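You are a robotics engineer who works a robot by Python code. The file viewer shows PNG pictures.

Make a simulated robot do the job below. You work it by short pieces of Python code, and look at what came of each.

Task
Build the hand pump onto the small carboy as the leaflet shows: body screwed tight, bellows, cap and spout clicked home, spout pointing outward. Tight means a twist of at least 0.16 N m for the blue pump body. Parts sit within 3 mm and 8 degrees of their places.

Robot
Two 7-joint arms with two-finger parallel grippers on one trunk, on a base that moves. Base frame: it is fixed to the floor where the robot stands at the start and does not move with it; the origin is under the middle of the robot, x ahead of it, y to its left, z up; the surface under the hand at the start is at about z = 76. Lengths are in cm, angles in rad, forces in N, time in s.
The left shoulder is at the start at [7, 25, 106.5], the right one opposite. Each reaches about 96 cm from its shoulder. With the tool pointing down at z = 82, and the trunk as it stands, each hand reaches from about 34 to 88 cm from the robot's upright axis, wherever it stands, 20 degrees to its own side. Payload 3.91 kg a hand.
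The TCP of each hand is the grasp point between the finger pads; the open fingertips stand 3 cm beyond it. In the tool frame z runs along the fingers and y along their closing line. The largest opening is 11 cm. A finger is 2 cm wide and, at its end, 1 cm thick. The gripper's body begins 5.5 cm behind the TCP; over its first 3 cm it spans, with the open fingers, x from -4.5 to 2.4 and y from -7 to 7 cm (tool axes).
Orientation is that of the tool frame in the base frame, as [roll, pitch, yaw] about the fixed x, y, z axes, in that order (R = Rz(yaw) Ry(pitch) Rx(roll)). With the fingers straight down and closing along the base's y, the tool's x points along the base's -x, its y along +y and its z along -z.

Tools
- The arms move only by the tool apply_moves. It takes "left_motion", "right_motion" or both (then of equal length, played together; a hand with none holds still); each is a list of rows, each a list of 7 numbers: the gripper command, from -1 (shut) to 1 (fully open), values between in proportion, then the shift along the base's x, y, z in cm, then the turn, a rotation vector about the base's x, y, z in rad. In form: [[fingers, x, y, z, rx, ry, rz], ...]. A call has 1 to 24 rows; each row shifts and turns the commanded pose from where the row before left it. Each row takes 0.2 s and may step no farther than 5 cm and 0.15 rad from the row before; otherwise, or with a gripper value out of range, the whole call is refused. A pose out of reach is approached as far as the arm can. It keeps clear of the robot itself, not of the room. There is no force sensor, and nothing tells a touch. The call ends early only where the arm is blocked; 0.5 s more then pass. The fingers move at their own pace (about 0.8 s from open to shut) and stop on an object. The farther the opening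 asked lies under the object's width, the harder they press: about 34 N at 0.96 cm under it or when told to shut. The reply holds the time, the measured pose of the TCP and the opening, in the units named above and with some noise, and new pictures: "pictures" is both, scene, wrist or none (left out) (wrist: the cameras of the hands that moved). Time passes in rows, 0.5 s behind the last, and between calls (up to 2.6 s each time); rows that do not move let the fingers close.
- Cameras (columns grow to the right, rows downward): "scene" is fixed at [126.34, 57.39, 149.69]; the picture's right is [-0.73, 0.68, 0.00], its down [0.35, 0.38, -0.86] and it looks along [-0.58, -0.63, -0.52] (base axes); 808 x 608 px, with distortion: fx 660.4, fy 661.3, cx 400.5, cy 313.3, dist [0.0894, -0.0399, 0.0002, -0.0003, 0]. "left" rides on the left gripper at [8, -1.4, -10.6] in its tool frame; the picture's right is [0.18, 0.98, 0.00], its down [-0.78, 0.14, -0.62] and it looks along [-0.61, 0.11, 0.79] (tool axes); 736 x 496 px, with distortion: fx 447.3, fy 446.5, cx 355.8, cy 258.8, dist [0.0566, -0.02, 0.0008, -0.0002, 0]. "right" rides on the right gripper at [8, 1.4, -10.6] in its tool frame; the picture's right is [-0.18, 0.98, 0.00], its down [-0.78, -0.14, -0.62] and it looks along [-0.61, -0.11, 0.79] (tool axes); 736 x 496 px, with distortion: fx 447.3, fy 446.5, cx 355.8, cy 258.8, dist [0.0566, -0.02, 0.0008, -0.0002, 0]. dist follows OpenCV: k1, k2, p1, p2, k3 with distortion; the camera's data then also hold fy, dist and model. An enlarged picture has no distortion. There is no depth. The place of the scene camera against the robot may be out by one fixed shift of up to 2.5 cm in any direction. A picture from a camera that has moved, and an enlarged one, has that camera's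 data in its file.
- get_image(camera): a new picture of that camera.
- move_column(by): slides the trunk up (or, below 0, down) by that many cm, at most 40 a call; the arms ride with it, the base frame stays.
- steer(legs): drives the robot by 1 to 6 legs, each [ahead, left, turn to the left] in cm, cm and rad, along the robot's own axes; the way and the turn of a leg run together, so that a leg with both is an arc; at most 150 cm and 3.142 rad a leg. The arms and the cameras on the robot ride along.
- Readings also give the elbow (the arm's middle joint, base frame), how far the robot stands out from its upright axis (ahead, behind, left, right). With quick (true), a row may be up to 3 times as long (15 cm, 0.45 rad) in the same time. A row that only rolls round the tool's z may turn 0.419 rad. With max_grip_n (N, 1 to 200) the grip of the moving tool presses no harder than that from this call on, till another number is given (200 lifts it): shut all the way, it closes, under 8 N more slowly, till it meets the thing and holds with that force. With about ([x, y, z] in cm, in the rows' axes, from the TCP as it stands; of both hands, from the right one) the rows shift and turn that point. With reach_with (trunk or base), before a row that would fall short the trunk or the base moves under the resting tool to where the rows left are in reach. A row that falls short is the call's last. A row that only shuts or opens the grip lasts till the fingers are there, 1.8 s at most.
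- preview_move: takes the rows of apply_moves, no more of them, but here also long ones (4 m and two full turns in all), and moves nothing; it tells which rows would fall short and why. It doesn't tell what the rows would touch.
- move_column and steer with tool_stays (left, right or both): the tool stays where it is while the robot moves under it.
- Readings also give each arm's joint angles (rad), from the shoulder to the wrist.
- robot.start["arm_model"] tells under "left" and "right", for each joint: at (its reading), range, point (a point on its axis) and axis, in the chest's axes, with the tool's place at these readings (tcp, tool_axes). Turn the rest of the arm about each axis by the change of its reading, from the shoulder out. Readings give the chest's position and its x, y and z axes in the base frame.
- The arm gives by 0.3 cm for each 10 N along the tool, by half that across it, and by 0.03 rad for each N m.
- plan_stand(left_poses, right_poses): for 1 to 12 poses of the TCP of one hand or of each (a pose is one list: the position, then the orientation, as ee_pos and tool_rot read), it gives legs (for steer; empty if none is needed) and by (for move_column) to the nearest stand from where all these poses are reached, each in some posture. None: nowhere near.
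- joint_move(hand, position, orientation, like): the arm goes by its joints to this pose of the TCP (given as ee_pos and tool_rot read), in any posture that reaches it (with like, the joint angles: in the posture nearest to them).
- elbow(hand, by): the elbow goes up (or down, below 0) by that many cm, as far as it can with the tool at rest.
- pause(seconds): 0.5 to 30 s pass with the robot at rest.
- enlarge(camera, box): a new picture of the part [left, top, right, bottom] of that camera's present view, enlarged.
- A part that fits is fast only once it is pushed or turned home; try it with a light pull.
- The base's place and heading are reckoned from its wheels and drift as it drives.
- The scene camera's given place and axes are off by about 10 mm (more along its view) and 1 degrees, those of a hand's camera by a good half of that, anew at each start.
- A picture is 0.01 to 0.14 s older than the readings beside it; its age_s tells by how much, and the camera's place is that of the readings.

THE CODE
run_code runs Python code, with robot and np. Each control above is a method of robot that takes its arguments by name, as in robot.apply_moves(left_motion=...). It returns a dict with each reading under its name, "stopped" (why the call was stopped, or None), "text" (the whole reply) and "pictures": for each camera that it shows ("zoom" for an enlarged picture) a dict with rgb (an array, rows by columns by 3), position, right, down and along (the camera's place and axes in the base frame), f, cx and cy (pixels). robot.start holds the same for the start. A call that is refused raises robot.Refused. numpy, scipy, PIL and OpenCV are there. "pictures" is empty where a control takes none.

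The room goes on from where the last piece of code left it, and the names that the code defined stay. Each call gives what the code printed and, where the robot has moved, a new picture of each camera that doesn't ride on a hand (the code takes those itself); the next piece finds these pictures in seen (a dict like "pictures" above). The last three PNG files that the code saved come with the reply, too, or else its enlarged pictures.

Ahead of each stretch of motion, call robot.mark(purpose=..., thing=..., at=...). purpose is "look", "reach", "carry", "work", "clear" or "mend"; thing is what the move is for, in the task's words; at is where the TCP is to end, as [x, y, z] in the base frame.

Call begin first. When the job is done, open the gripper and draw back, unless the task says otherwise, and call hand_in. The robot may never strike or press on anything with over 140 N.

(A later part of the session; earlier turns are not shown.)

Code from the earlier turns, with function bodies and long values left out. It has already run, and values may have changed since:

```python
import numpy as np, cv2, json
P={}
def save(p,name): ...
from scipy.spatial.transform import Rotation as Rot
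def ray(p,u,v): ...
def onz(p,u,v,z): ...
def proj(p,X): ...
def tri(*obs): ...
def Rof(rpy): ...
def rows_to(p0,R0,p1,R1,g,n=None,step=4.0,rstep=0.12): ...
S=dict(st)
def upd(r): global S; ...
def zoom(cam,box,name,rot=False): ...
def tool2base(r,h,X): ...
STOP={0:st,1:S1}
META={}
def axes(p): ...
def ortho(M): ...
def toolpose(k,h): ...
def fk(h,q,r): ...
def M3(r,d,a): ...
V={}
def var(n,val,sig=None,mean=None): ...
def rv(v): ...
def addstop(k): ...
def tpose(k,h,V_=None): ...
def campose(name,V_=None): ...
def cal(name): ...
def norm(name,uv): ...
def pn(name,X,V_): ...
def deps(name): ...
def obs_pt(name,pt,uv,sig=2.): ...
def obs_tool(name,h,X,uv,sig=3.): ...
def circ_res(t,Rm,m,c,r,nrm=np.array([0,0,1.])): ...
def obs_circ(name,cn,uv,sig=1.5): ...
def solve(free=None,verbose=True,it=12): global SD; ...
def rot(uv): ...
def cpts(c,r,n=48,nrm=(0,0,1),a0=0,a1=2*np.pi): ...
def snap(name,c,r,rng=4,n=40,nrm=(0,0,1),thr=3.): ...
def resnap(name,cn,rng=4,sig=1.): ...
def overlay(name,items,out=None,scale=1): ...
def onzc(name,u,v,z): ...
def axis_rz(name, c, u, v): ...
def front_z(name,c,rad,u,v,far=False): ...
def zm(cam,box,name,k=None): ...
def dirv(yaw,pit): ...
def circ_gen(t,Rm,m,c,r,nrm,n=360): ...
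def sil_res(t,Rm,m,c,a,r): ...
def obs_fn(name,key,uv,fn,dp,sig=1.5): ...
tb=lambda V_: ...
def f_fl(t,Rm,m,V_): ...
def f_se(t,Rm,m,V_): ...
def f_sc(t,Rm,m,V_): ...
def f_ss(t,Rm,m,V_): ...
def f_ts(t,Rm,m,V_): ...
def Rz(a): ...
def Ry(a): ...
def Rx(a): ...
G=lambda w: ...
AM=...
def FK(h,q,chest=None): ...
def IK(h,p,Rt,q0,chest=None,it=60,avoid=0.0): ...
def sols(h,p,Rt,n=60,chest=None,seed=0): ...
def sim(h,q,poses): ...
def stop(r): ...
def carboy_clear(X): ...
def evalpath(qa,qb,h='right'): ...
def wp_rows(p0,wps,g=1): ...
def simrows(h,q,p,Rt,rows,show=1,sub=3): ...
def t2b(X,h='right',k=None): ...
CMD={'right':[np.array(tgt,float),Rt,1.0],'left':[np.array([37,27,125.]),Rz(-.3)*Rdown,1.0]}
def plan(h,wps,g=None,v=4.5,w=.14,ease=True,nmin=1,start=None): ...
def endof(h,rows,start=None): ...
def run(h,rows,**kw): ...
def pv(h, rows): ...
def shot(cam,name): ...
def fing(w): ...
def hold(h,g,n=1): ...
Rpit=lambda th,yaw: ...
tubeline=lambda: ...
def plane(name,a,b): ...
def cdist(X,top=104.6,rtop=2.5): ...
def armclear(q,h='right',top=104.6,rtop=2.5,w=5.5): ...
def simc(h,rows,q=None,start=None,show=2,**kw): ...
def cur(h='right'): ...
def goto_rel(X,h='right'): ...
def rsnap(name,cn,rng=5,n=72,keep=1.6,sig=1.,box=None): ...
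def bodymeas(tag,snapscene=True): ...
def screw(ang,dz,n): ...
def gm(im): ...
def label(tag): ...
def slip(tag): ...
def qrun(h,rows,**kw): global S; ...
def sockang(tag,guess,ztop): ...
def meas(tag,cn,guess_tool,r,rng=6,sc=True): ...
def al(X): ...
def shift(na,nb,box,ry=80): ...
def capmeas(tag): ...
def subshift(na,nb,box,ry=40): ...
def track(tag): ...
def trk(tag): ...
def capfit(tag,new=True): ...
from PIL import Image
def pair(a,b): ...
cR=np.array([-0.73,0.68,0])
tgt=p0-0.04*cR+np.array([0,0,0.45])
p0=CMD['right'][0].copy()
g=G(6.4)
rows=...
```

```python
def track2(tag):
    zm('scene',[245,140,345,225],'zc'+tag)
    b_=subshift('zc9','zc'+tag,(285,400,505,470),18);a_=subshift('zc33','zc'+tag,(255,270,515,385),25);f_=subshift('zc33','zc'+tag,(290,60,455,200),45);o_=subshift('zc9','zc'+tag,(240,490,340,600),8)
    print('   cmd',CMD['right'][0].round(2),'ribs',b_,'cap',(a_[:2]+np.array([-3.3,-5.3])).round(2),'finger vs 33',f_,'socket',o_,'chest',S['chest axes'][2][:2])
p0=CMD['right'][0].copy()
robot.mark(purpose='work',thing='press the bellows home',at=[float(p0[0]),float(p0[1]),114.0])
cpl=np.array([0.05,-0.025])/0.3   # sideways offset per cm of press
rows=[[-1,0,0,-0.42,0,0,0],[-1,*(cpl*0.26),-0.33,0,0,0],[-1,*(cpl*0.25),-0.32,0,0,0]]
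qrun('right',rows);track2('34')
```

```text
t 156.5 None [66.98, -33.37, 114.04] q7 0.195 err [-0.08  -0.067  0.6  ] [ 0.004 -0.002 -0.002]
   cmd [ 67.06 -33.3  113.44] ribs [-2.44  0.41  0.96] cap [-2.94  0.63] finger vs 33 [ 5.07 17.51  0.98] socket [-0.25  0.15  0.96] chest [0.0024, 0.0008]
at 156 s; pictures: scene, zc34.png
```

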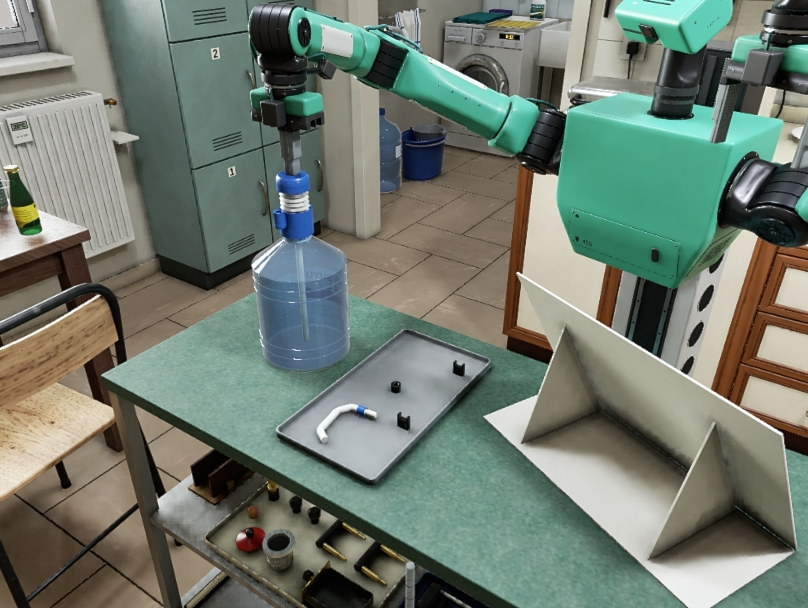

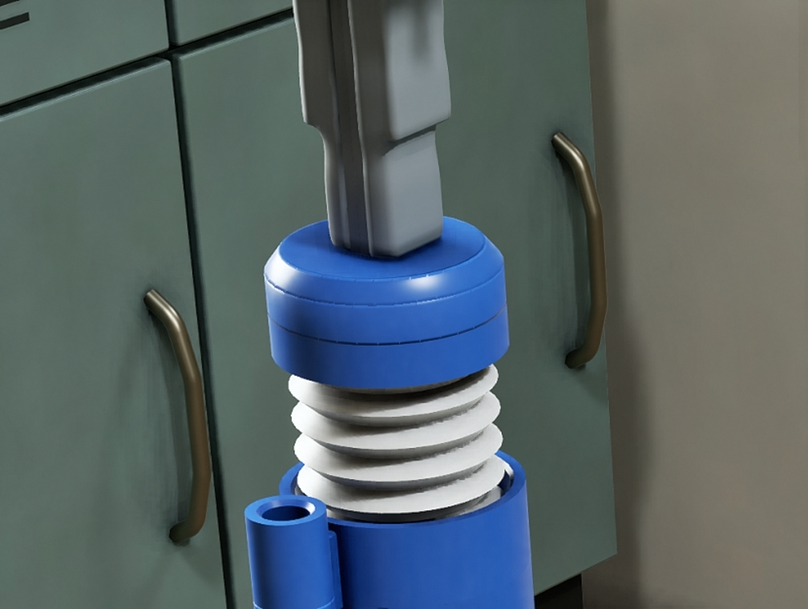

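```python
p0=CMD['right'][0].copy()
tg=np.array([66.975,-33.26,112.2])
robot.mark(purpose='reach',thing='cap, for a light pull',at=[float(x) for x in tg])
g=G(6.5)
rows=[[-1,*(-cpl*0.25),0.32,0,0,0],[-1,*(-cpl*0.26),0.38,0,0,0],[-1,0,0,0.5,0,0,0],[g,0,0,0,0,0,0],[g,0,0,-0.5,0,0,0],[g,0,0,-1.1,0,0,0],[g,0,0,-0.6,0,0,0],[g,0,0,-0.24,0,0,0]]
print(endof('right',rows)[0])
qrun('right',rows);track2('35');capfit('35');print(S['right_finger_gap'])
```

```text
[ 66.975 -33.26  112.2  ]
t 158.8 None [66.91, -33.4, 112.35] q7 0.209 err [-0.065 -0.14   0.15 ] [-0.003 -0.001  0.001]
   cmd [ 66.97 -33.26 112.2 ] ribs [-3.72  0.8   0.88] cap [-4.11  0.85] finger vs 33 [ -9.98 -38.75   0.13] socket [-0.23  0.12  0.95] chest [0.0035, 0.0]
bad []
bad []
   cap off axis [0.074 0.011] above seat -0.011 in tool [-0.141 -0.107  1.312] [(66, 71), (53, 61)]
6.45
at 159 s; pictures: scene, zc35.png, rc35.png
```

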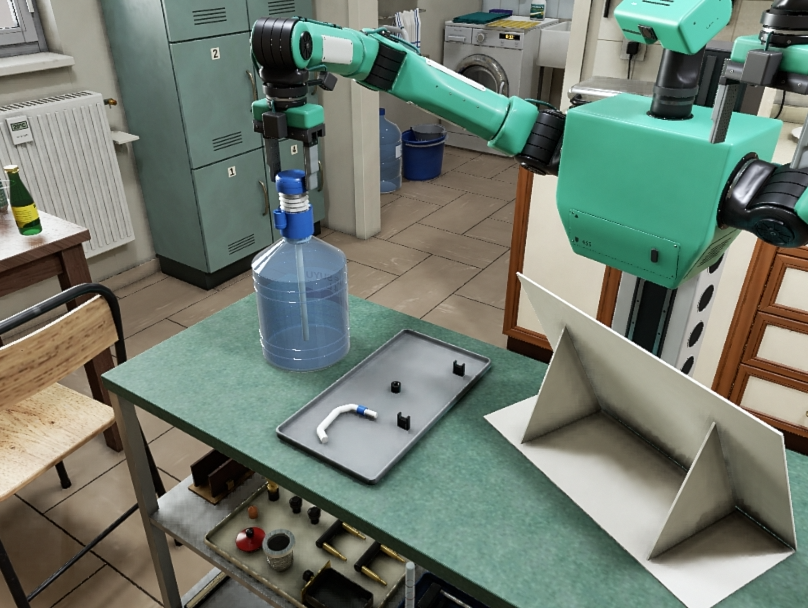

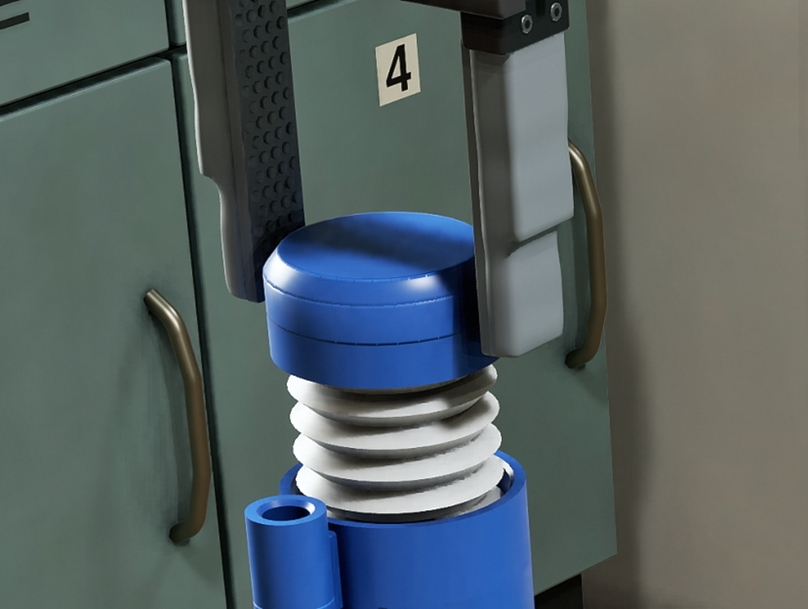

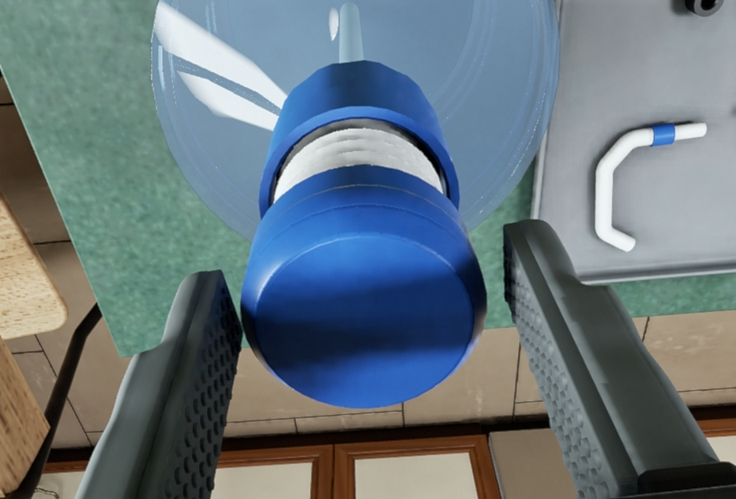

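```python
p0=CMD['right'][0].copy()
robot.mark(purpose='work',thing='light pull on the bellows',at=[float(p0[0]+0.12),float(p0[1]-0.06),112.5])
rows=[[G(6.5),0.12,-0.06,0,0,0,0],[-1,0,0,0,0,0,0]]
qrun('right',rows,max_grip_n=1);track2('36');print(S['right_finger_gap'])
qrun('right',[[-1,0,0,0.15,0,0,0]]*2);track2('37');print(S['right_finger_gap'],subshift('zc36','zc37',(480,120,560,260)))
```

```text
t 160.4 None [67.16, -33.38, 112.25] q7 0.206 err [ 0.065 -0.06   0.05 ] [-0.001  0.002 -0.001]
   cmd [ 67.09 -33.32 112.2 ] ribs [-1.86  0.39  0.96] cap [-2.31  0.63] finger vs 33 [-11.63 -37.94   0.11] socket [-0.28  0.14  0.97] chest [0.0035, 0.0]
5.48
t 161.4 None [67.02, -33.46, 112.52] q7 0.202 err [-0.075 -0.14   0.02 ] [-0.002  0.004 -0.001]
   cmd [ 67.09 -33.32 112.5 ] ribs [-4.04 -8.13  0.95] cap [-4.91 -7.92] finger vs 33 [-13.59 -37.05   0.08] socket [-0.12 -0.01  0.96] chest [0.0035, 0.0001]
5.49 [-2.59 -8.88  0.95]
at 161 s; pictures: scene, zc36.png, zc37.png
```

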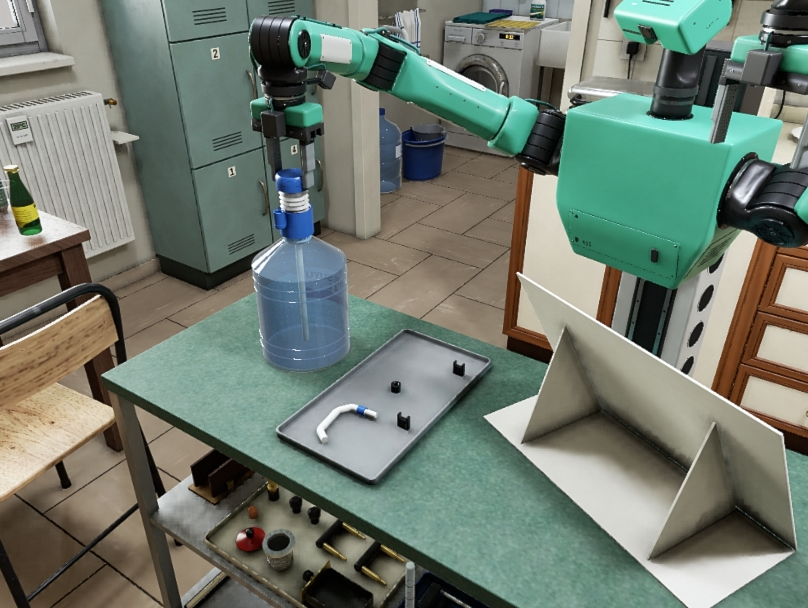

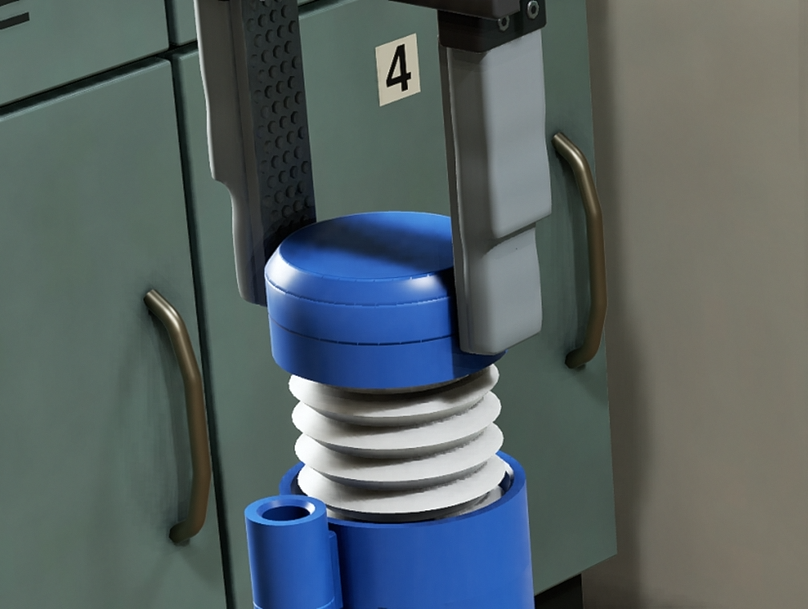

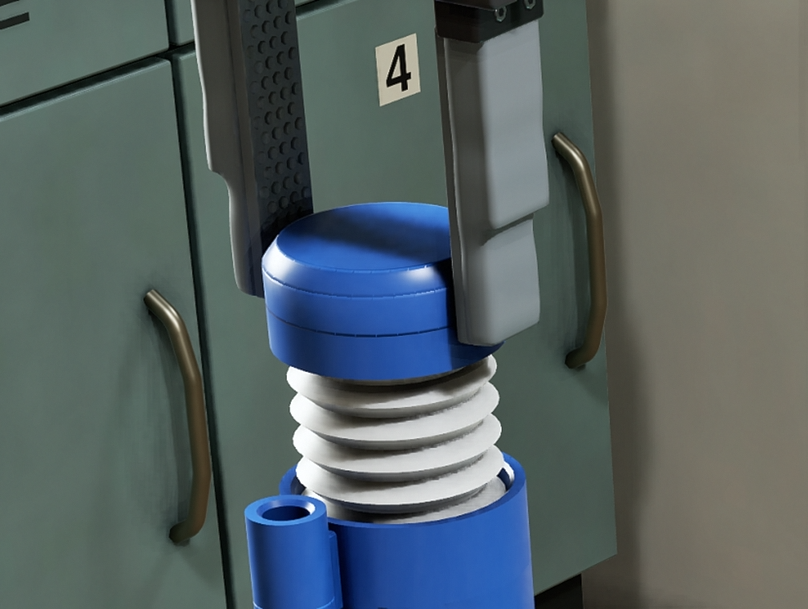

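```python
print(CMD['left'][0],CMD['left'][1].as_matrix().round(3),CMD['left'][2])
print([k for k in V if not k.startswith('n_') and not k.startswith('ch')])
```

```text
[ 37.  27. 125.] [[-0.955  0.296  0.   ]
 [ 0.296  0.955  0.   ]
 [ 0.     0.    -1.   ]] 1.0
['cam_scene', 'cam_left', 'cam_right', 'fing', 'neck', 'body', 'bell', 'cap', 'gask', 'valve', 'sock', 'plug', 'tip', 'tail', 'collar', 'tube', 'tubed', 'flange', 'gh', 'stub', 'bodyfloor', 'body2', 'sock2', 'bh', 'gs', 'bh1', 'bh2', 'bh3', 'b6', 'stub2', 'vd', 'vtop', 'vtip', 'bf', 'lh', 'lb', 'l4', 'l5', 'l6', 'lf', 'cb', 'lb7', 'rimpt']
at 161 s; pictures: none, as the robot has not moved
```

```python
print(AM['left']['rg'].round(2).tolist())
print(V['cam_left'],V['cam_right'],V['cam_scene'],V['bf'],V['lf'],V['lb'])
def Rside(psi,up=1,tilt=0):
    z=np.array([np.cos(psi)*np.cos(tilt),np.sin(psi)*np.cos(tilt),-np.sin(tilt)]);y=np.cross(z,[0,0,up]);y/=np.linalg.norm(y);x=np.cross(y,z)
    return Rot.from_matrix(np.c_[x,y,z])
ax=np.array([67.08,-33.42,0])
for up in (1,-1):
    for psi in (-30,-45,-60):
        ss=sols('left',ax+[0,0,107.2],Rside(np.radians(psi),up),40)
        print('up',up,'psi',psi,len(ss))
        for q,el,m in ss[:4]: print('    ',q.round(2),el.round(0),round(m,2))
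```

```text
[[-1.15, 2.97], [-0.4, 2.57], [-2.57, 2.57], [0.03, 2.51], [-2.86, 2.86], [-2.01, 2.01], [-3.0, 3.0]]
[ 1.001 -0.317 -0.453  0.002 -0.005 -0.002] [ 0.209 -0.515  0.822  0.009 -0.006  0.006] [ 1.244  0.87  -1.471 -0.002  0.008  0.001] [ 67.078 -33.42  105.202   2.941] [ 67.079 -33.42  109.621   1.691] [ 66.863 -33.33  108.65    2.463]
up 1 psi -30 0
up 1 psi -45 1
     [ 2.1  -0.36 -2.27  1.25 -0.02 -0.63 -0.56] [ 39.  10. 124.] 0.04
up 1 psi -60 7
     [ 1.2  -0.23 -1.02  1.2   0.6  -0.43 -2.81] [43. 14. 94.] 0.18
     [ 1.97 -0.23 -2.14  1.2  -0.59 -0.42 -0.29] [ 43.  14. 121.] 0.17
     [ 1.18 -0.24 -0.99  1.2  -2.53  0.44  0.28] [43. 14. 93.] 0.16
     [ 1.79 -0.15 -1.88  1.2   2.73  0.32  2.35] [ 45.  17. 115.] 0.14
up -1 psi -30 3
     [ 1.44 -0.28 -1.4   1.21 -0.08 -0.95  1.39] [ 45.  12. 102.] 0.12
     [ 2.   -0.37 -2.09  1.21  0.3  -0.88  2.12] [ 41.   9. 121.] 0.03
     [ 1.16 -0.37 -1.05  1.21 -0.27 -0.89  1.01] [41.  9. 93.] 0.03
up -1 psi -45 4
     [ 1.66 -0.18 -1.67  1.25  0.01 -0.63  1.71] [ 46.  16. 110.] 0.23
     [ 1.71 -0.18 -1.74  1.25  0.01 -0.63  1.8 ] [ 46.  16. 112.] 0.22
     [ 1.17 -0.28 -1.04  1.25  0.03 -0.64  0.81] [42. 12. 93.] 0.12
     [ 1.12 -0.31 -0.97  1.25  0.03 -0.65  0.7 ] [41. 11. 91.] 0.09
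up -1 psi -60 8
     [ 1.52 -0.12 -1.49  1.2   0.16 -0.28  1.32] [ 46.  18. 105.] 0.28
     [ 1.47 -0.13 -1.41  1.2   0.28 -0.29  1.12] [ 46.  18. 103.] 0.27
     [ 1.77 -0.15 -1.84  1.2  -0.38 -0.31  2.27] [ 46.  17. 114.] 0.26
     [ 1.29 -0.18 -1.15  1.2  -2.6   0.37 -2.59] [45. 16. 97.] 0.22
at 161 s; pictures: none, as the robot has not moved
```

```python
sc=cal('zc9')
r=robot.get_image(camera='scene');P['s_now']=r['pictures']['scene'];META['s_now']=('scene',max(STOP))
print('board top',onzc('s_now',(518,273),104) if False else '')
ch=np.array(S['chest position'])+[0,0,10]
q0=np.array(S['left_joint angles'])
for psi in (-50,-55,-60,-65):
    Rg=Rside(np.radians(psi),1);zz=Rg.as_matrix()[:,2]
    out=[];q=np.array([2.0,-0.2,-2.14,1.3,-0.59,-0.42,-0.29])
    for p_ in (ax+[0,0,117.4]-8*zz,ax+[0,0,117.4],ax+[0,0,107.2],ax+[0,0,107.2]-9*zz):
        q,e,el=IK('left',p_,Rg,q,ch,200);print(psi,p_.round(1),q.round(2),round(e,2),el.round(0),FK('left',q,ch)[3][5].round(0))
```

```text
board top 
-50 [ 61.9 -27.3 117.4] [ 2.22 -0.21 -2.28  1.58 -0.18 -0.74 -0.42] 0.0 [ 39.  15. 139.] [ 50. -13. 117.]
-50 [ 67.1 -33.4 117.4] [ 2.11 -0.34 -2.29  1.24 -0.19 -0.57 -0.41] 0.02 [ 40.  10. 134.] [ 55. -19. 117.]
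-50 [ 67.1 -33.4 107.2] [ 1.92 -0.38 -2.35  1.21 -0.3  -0.69 -0.4 ] 0.02 [ 42.   9. 128.] [ 55. -19. 107.]
-50 [ 61.3 -26.5 107.2] [ 2.03 -0.24 -2.35  1.59 -0.28 -0.9  -0.44] 0.0 [ 42.  14. 133.] [ 49. -12. 107.]
-55 [ 62.5 -26.9 117.4] [ 2.16 -0.15 -2.24  1.56 -0.35 -0.67 -0.38] 0.0 [ 40.  18. 138.] [ 52. -11. 117.]
-55 [ 67.1 -33.4 117.4] [ 2.05 -0.29 -2.23  1.22 -0.38 -0.51 -0.35] 0.0 [ 41.  12. 133.] [ 56. -18. 117.]
-55 [ 67.1 -33.4 107.2] [ 1.87 -0.32 -2.29  1.19 -0.49 -0.62 -0.35] 0.0 [ 43.  11. 126.] [ 56. -18. 107.]
-55 [ 61.9 -26.  107.2] [ 1.98 -0.17 -2.31  1.57 -0.45 -0.81 -0.42] 0.0 [ 43.  17. 131.] [ 51. -10. 107.]
-60 [ 63.1 -26.5 117.4] [ 2.09 -0.08 -2.19  1.53 -0.53 -0.57 -0.34] 0.0 [ 42.  20. 135.] [ 54. -10. 117.]
-60 [ 67.1 -33.4 117.4] [ 1.98 -0.23 -2.14  1.2  -0.6  -0.42 -0.28] 0.0 [ 43.  14. 131.] [ 58. -17. 117.]
-60 [ 67.1 -33.4 107.2] [ 1.8  -0.26 -2.2   1.17 -0.7  -0.53 -0.29] 0.0 [ 44.  13. 124.] [ 58. -17. 107.]
-60 [ 62.6 -25.6 107.2] [ 1.9  -0.09 -2.24  1.54 -0.63 -0.7  -0.39] 0.0 [ 45.  20. 128.] [ 53.  -9. 107.]
-65 [ 63.7 -26.2 117.4] [ 1.99 -0.01 -2.1   1.49 -0.75 -0.46 -0.27] 0.02 [ 44.  23. 132.] [ 56.  -9. 117.]
-65 [ 67.1 -33.4 117.4] [ 1.88 -0.18 -2.02  1.17 -0.87 -0.31 -0.19] 0.0 [ 44.  16. 128.] [ 59. -16. 117.]
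-65 [ 67.1 -33.4 107.2] [ 1.71 -0.2  -2.07  1.13 -0.98 -0.41 -0.2 ] 0.0 [ 46.  15. 121.] [ 59. -16. 107.]
-65 [ 63.3 -25.3 107.2] [ 1.8  -0.   -2.12  1.49 -0.84 -0.55 -0.36] 0.0 [ 46.  23. 125.] [ 55.  -8. 107.]
at 161 s; pictures: none, as the robot has not moved
```

```python
p0=CMD['right'][0].copy()
robot.mark(purpose='mend',thing='lift bellows and cap clear',at=[float(p0[0]),float(p0[1]),float(p0[2]+10)])
qrun('right',[[-1,0,0,0.3,0,0,0]],max_grip_n=200)
r=robot.move_column(by=10);stop(r);print(r['text'])
for h in('left','right'): CMD[h][0]=CMD[h][0]+[0,0,10]
zm('scene',[215,60,385,250],'zh0')
```

```text
t 162.1 None [66.97, -33.49, 112.75] q7 0.201 err [-0.125 -0.17  -0.05 ] [-0.001  0.004 -0.001]
t 163.9 stopped None
left [37.06, 27.2, 134.86] [3.139, -0.001, 2.845] gap 10.99 q [2.56, 0.944, -1.679, 1.906, -0.752, 2.004, -2.32] elb [20.95, 56.07, 137.17]
right [67.2, -33.4, 122.87] [3.141, -0.004, -2.843] gap 5.39 q [2.157, 0.686, -1.901, 1.215, 1.967, -1.78, 0.195] elb [34.25, -49.04, 133.49]
t: 163.9
left_ee_pos: [37.06, 27.2, 134.86]
left_tool_rot: [3.139, -0.001, 2.845]
left_finger_gap: 10.99
left_joint angles: [2.56, 0.944, -1.679, 1.906, -0.752, 2.004, -2.32]
left_elbow: [20.95, 56.07, 137.17]
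right_ee_pos: [67.2, -33.4, 122.87]
right_tool_rot: [3.141, -0.004, -2.843]
right_finger_gap: 5.39
right_joint angles: [2.157, 0.686, -1.901, 1.215, 1.967, -1.78, 0.195]
right_elbow: [34.25, -49.04, 133.49]
trunk travel left (down, up): [-60.0, 34.0]
robot x, y, heading: [0.18, -0.12, 0.003]
stands out: [72.5, 29.0, 63.8, 56.9]
chest position: [0.44, -0.03, 116.47]
chest axes: [[1.0, 0.0, -0.0038], [0.0, 1.0, 0.0], [0.0038, 0.0, 1.0]]
at 164 s; pictures: scene, zh0.png
```

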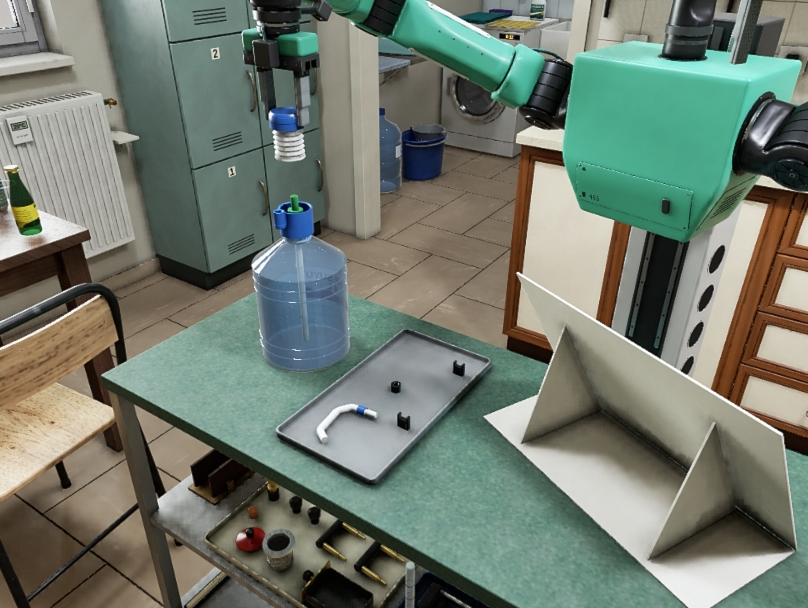

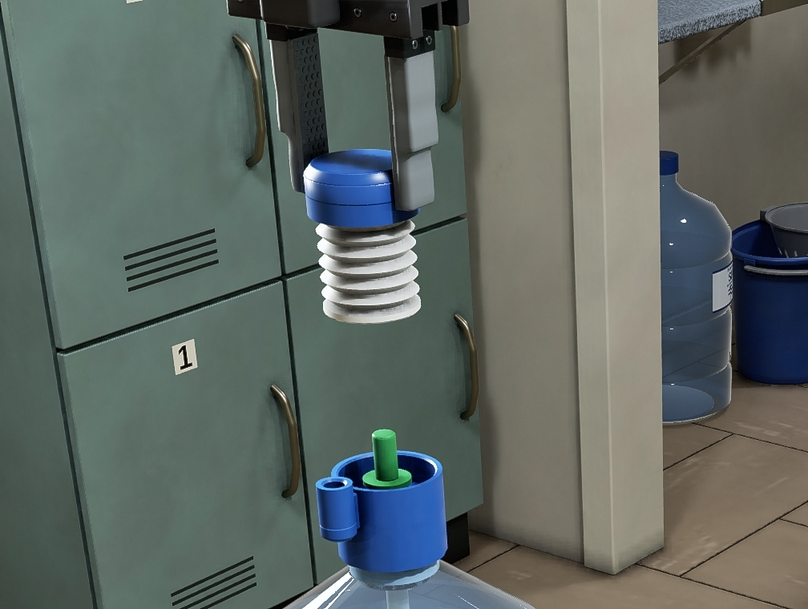

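```python
zm('scene',[245,150,345,235],'zh1');zm('scene',[245,85,345,170],'zh2')
print(P['zl3']['cx'],P['zl3']['cy'],P['zh1']['cx'],P['zh1']['cy'],P['zh1']['f'],P['zl3']['f'])
print('valve',subshift('zl3','zh1',(345,335,460,445),15),'body',subshift('zl3','zh1',(240,420,540,580),15))
q0=np.array(S['left_joint angles'])
PSI=np.radians(-55);Rg=Rside(PSI,1);zz=Rg.as_matrix()[:,2]
hb=np.array([67.15,-33.42,107.2+10.5])
pre=hb-8.5*zz
q1,e,el=IK('left',pre,Rg,np.array([2.05,-0.1,-2.1,1.56,-0.35,-0.67,-0.38]),None,200);print(q1.round(2),el)
for s in np.linspace(0,1,11):
    x,Rm,J,Pn=FK('left',q0+(q1-q0)*s);print(round(s,1),x.round(1),Rm[:,2].round(2),Rm[:,0].round(2),Pn[3].round(0),Pn[5].round(0))
print(Rg.as_euler('xyz'))
```

```text
1160.6 1170.3 1160.6 1170.3 4766.0 4766.0
valve [0.11 0.02 0.93] body [0.06 0.   0.99]
[ 2.13 -0.11 -2.19  1.58 -0.32 -0.65 -0.47] [ 41.198  19.283 136.639]
0.0 [ 36.6  27.4 135.2] [ 0.  0. -1.] [-0.96  0.29 -0.  ] [ 21.  56. 137.] [ 37.  27. 154.]
0.1 [ 40.2  19.8 133.7] [ 0.   -0.18 -0.98] [-0.99  0.13 -0.02] [ 24.  54. 139.] [ 40.  23. 152.]
0.2 [ 43.4  12.4 132.2] [-0.   -0.35 -0.94] [-1.   -0.06  0.02] [ 27.  51. 141.] [ 43.  19. 150.]
0.3 [ 46.5   5.2 130.7] [ 0.01 -0.5  -0.87] [-0.96 -0.24  0.13] [ 29.  47. 142.] [ 46.  15. 147.]
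0.4 [ 49.5  -1.5 129. ] [ 0.04 -0.64 -0.77] [-0.88 -0.39  0.28] [ 32.  44. 142.] [ 49.  11. 144.]
0.5 [ 52.3  -7.6 127.3] [ 0.1  -0.74 -0.66] [-0.75 -0.49  0.45] [ 34.  40. 142.] [ 50.   7. 140.]
0.6 [ 55.1 -13.  125.5] [ 0.18 -0.82 -0.54] [-0.58 -0.53  0.62] [ 36.  36. 142.] [ 52.   3. 136.]
0.7 [ 57.7 -17.6 123.5] [ 0.27 -0.87 -0.41] [-0.4  -0.49  0.77] [ 38.  32. 141.] [ 52.  -1. 131.]
0.8 [ 59.8 -21.3 121.5] [ 0.38 -0.88 -0.28] [-0.23 -0.38  0.89] [ 40.  28. 140.] [ 53.  -5. 127.]
0.9 [ 61.4 -24.3 119.6] [ 0.48 -0.87 -0.14] [-0.09 -0.21  0.97] [ 41.  23. 138.] [ 52.  -8. 122.]
1.0 [ 62.3 -26.5 117.7] [ 0.57 -0.82  0.  ] [0. 0. 1.] [ 41.  19. 137.] [ 51. -11. 118.]
[ 2.182 -1.571  0.   ]
at 164 s; pictures: zh1.png, zh2.png
```

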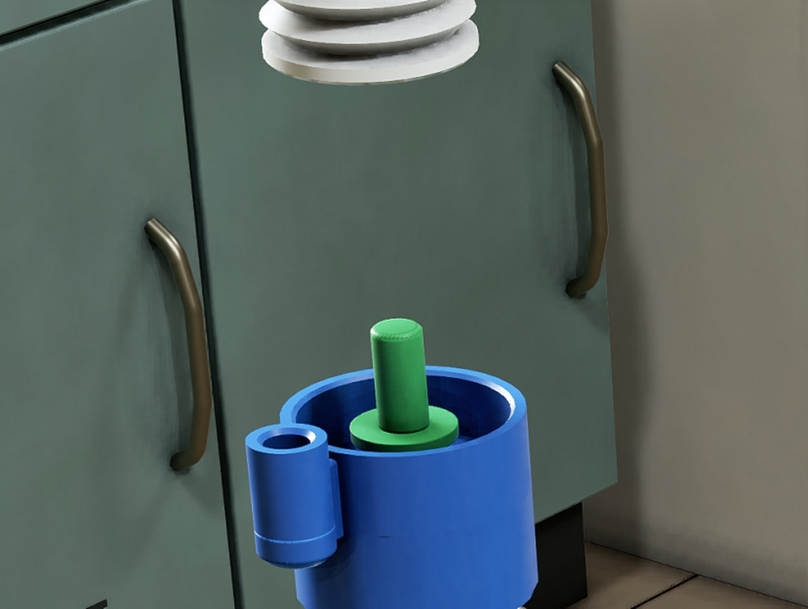

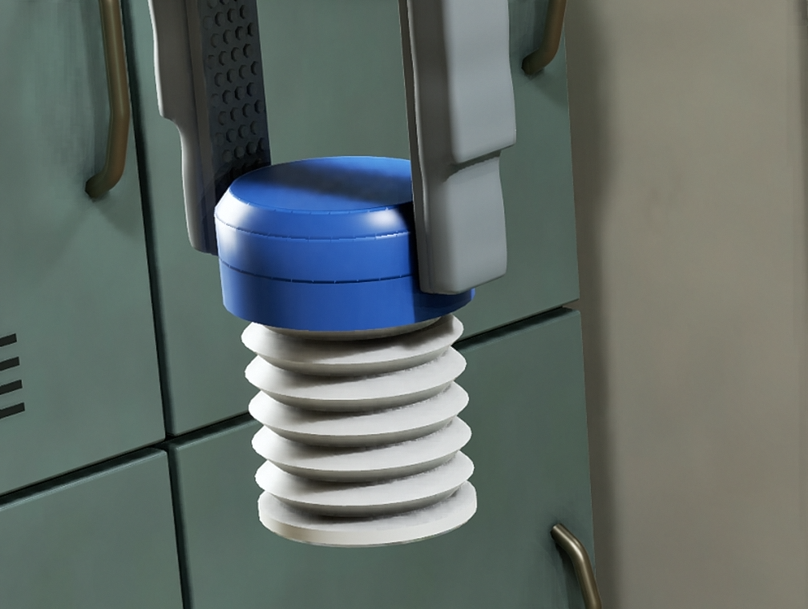

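```python
import warnings;warnings.filterwarnings('ignore')
robot.mark(purpose='mend',thing='bellows ribs, to hold them while the cap comes off',at=[float(x) for x in hb])
r=robot.joint_move(hand='left',position=[float(x) for x in pre],orientation=[float(x) for x in Rg.as_euler('xyz')],like=[float(x) for x in q1]);stop(r)
CMD['left']=[pre.copy(),Rg,1.0]
print((Rof(r['left_tool_rot'])*Rg.inv()).as_rotvec())
zm('scene',[230,60,400,230],'zh3');zm('left',[160,40,560,440],'lh3');zm('right',[100,0,660,420],'rh3')
```

```text
t 167.7 stopped None
left [62.24, -26.48, 117.73] [0.836, -1.565, 1.344] gap 10.99 q [2.128, -0.087, -2.171, 1.602, -0.318, -0.661, -0.501] elb [41.44, 19.84, 136.3]
right [67.1, -33.66, 122.83] [3.141, -0.004, -2.843] gap 5.39 q [2.159, 0.688, -1.901, 1.222, 1.967, -1.78, 0.201] elb [34.33, -49.02, 134.05]
[-0.006  0.001 -0.002]
at 168 s; pictures: scene, zh3.png, lh3.png, rh3.png
```

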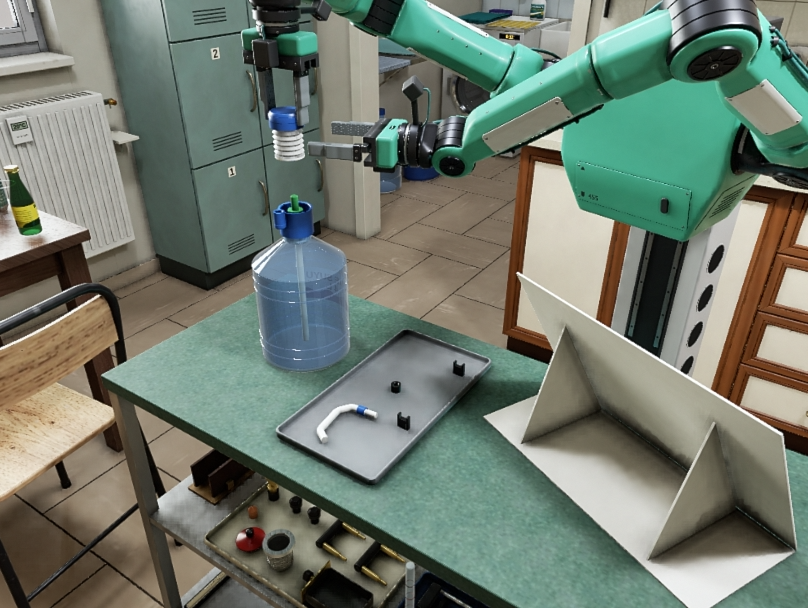

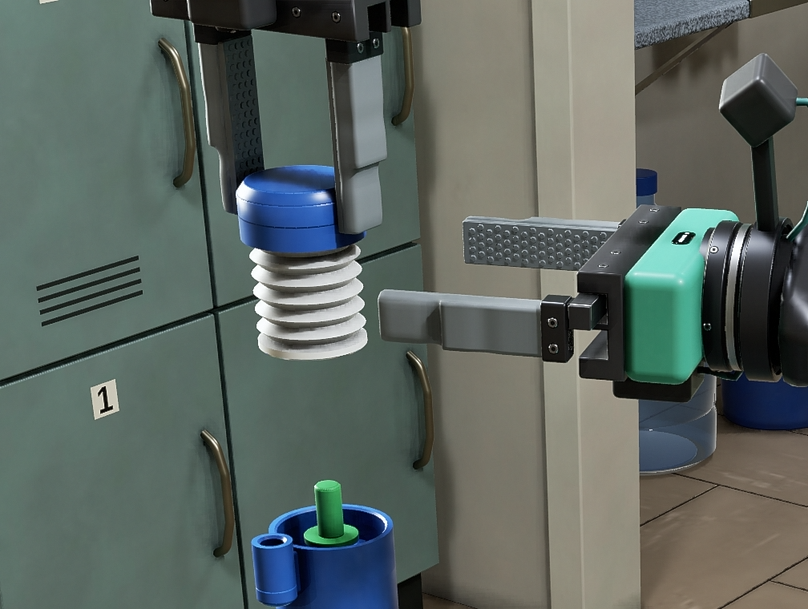

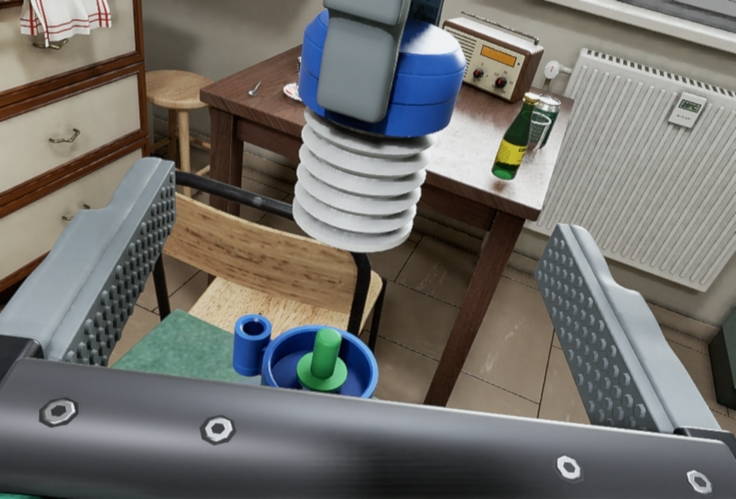

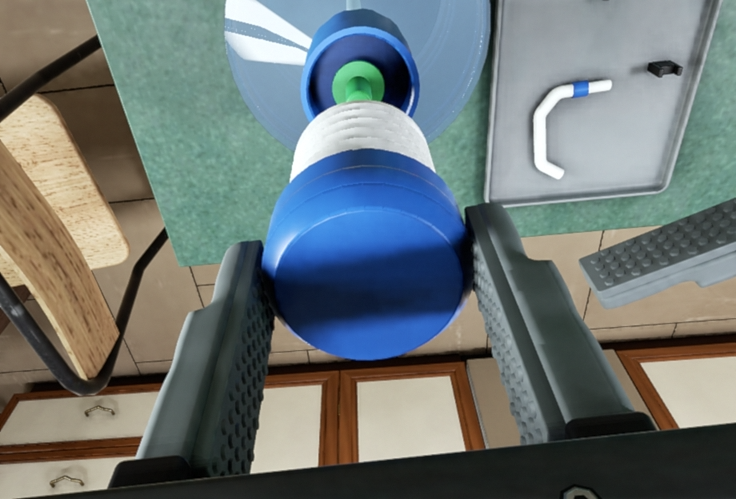

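```python
k=max(STOP)
ct=np.array([-0.02,0.0,1.25])
t,Rm=cur();capc=t+Rm@ct;print('cap top by right hand',capc)
F=t2b([[sx,sy*5.5,3] for sx in(-1,1) for sy in(-1,1)],'left')
items=[cpts(capc,2.41),cpts(capc-[0,0,2.49],2.73),cpts(capc-[0,0,7.49],2.42),cpts(V['bf'][:3],2.94),F]
overlay('zh3',items,'o1',2);overlay('lh3',items,'o2',2)
im=Image.open('o1.png').crop((400,280,1200,1218));im.save('o1.png')
```

```text
cap top by right hand [ 67.114 -33.655 121.58 ]
at 168 s; pictures: o2.png, o1.png
```

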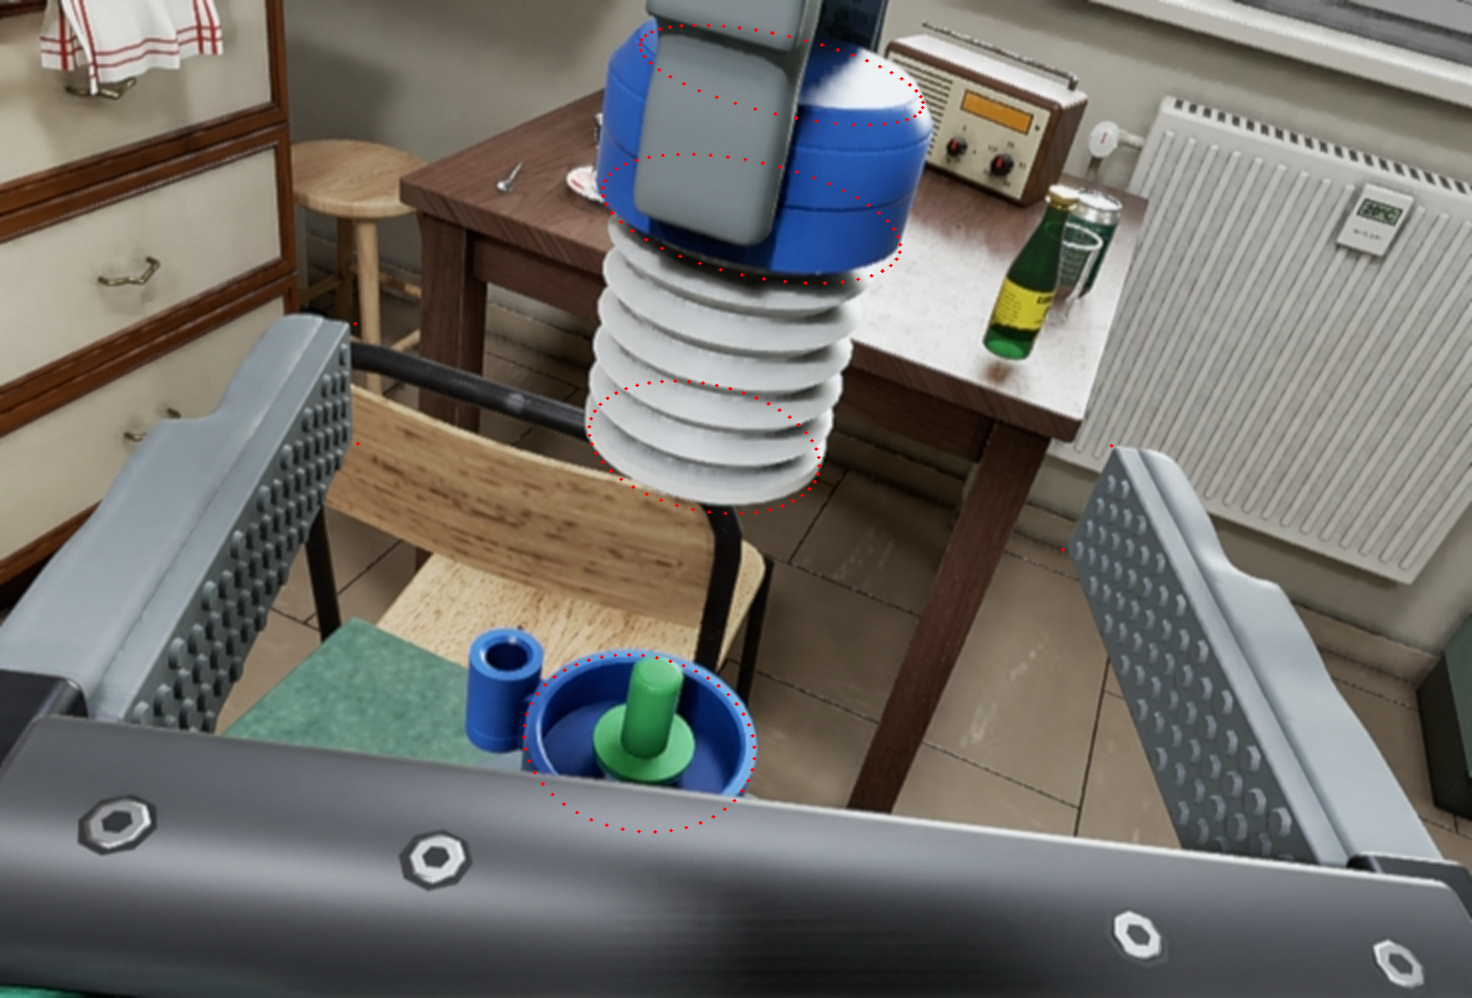

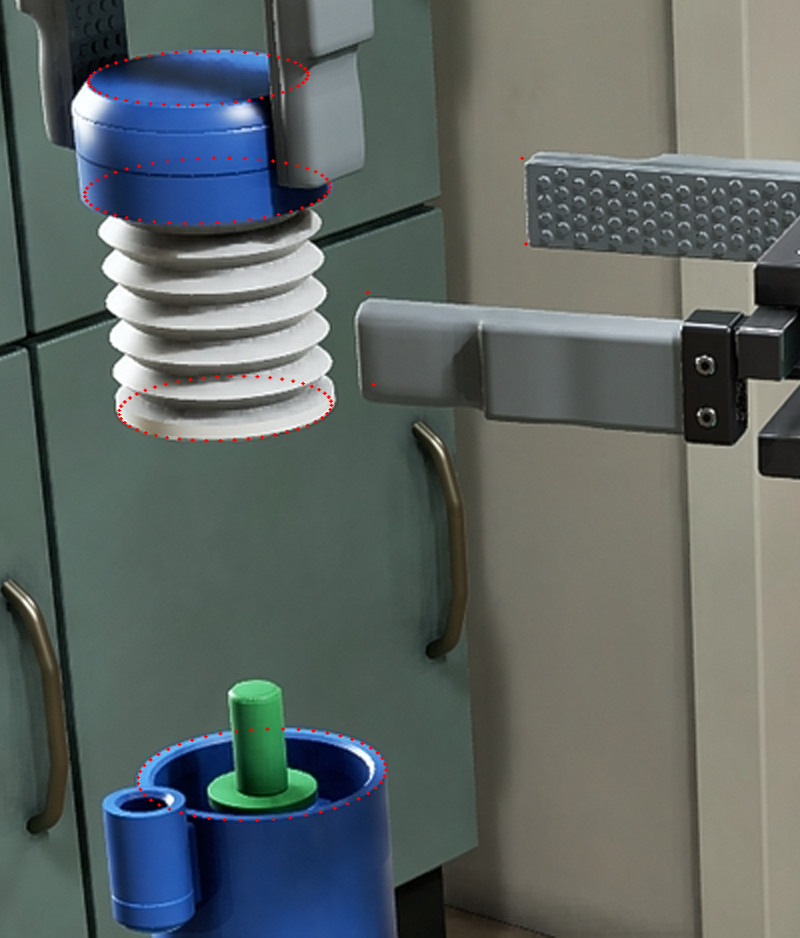

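```python
hb=np.array([67.13,-33.60,117.66])
rows=plan('left',[(hb,None)],g=G(6.2),v=2.5)
if pv('left',rows):
    run('left',rows)
    zm('scene',[245,85,345,170],'zh4');zm('left',[160,0,560,400],'lh4')
```

```text
every row is in reach
t 169.3 stopped None
left [67.19, -33.57, 117.52] [1.965, -1.568, 0.213] gap 6.15 q [1.99, -0.232, -2.11, 1.246, -0.33, -0.483, -0.545] elb [42.67, 13.98, 131.15]
right [67.11, -33.61, 122.84] [3.141, -0.004, -2.843] gap 5.39 q [2.159, 0.689, -1.901, 1.223, 1.967, -1.777, 0.202] elb [34.13, -49.1, 134.07]
cmd [ 67.13 -33.6  117.66] err [ 0.06  0.03 -0.14] [-0.001  0.003 -0.004]
at 169 s; pictures: scene, zh4.png, lh4.png
```

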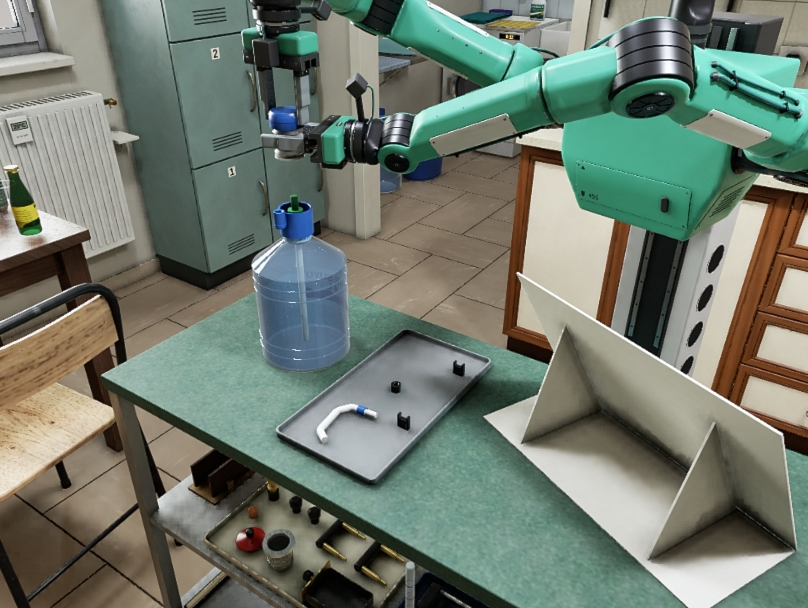

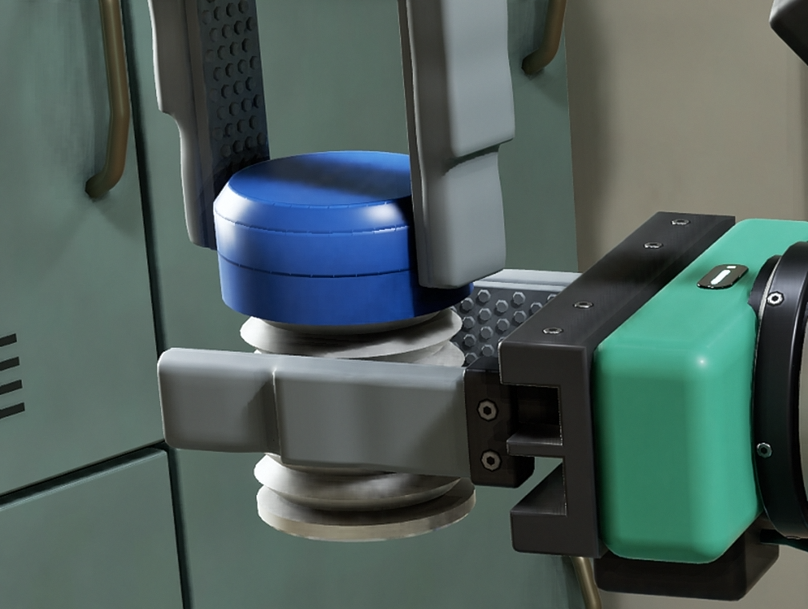

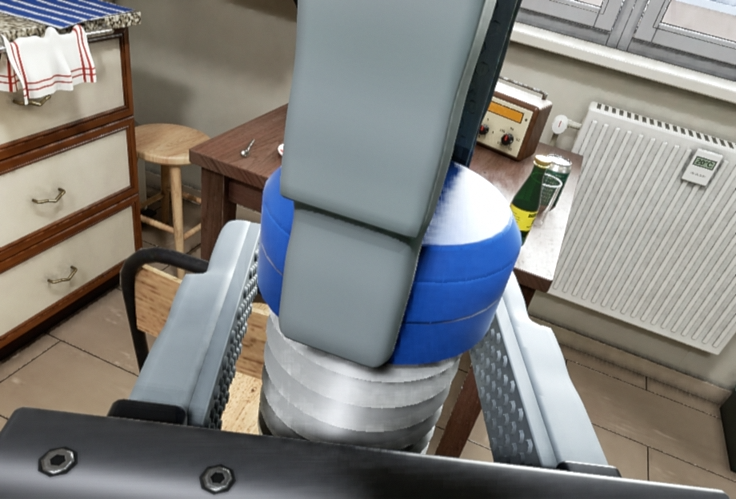

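```python
k=max(STOP)
t,Rm=cur();capc=t+Rm@ct;print('cap top by right hand',capc)
F=t2b([[sx,sy*yy,z_] for sx in(-1,1) for sy in(-1,1) for yy in (3.075,) for z_ in np.linspace(-4,3,15)]+[[sx,-4.075,z_] for sx in(-1,1) for z_ in np.linspace(0.5,3,6)],'left')
items=[cpts(capc,2.41),cpts(capc-[0,0,2.49],2.85),cpts(capc-[0,0,7.49],2.42),F]
overlay('zh4',items,'o1',2);overlay('lh4',items,'o2',2)
im=Image.open('o1.png').crop((280,250,1180,1150));im.save('o1.png')
```

```text
cap top by right hand [ 67.124 -33.605 121.59 ]
at 169 s; pictures: o2.png, o1.png
```

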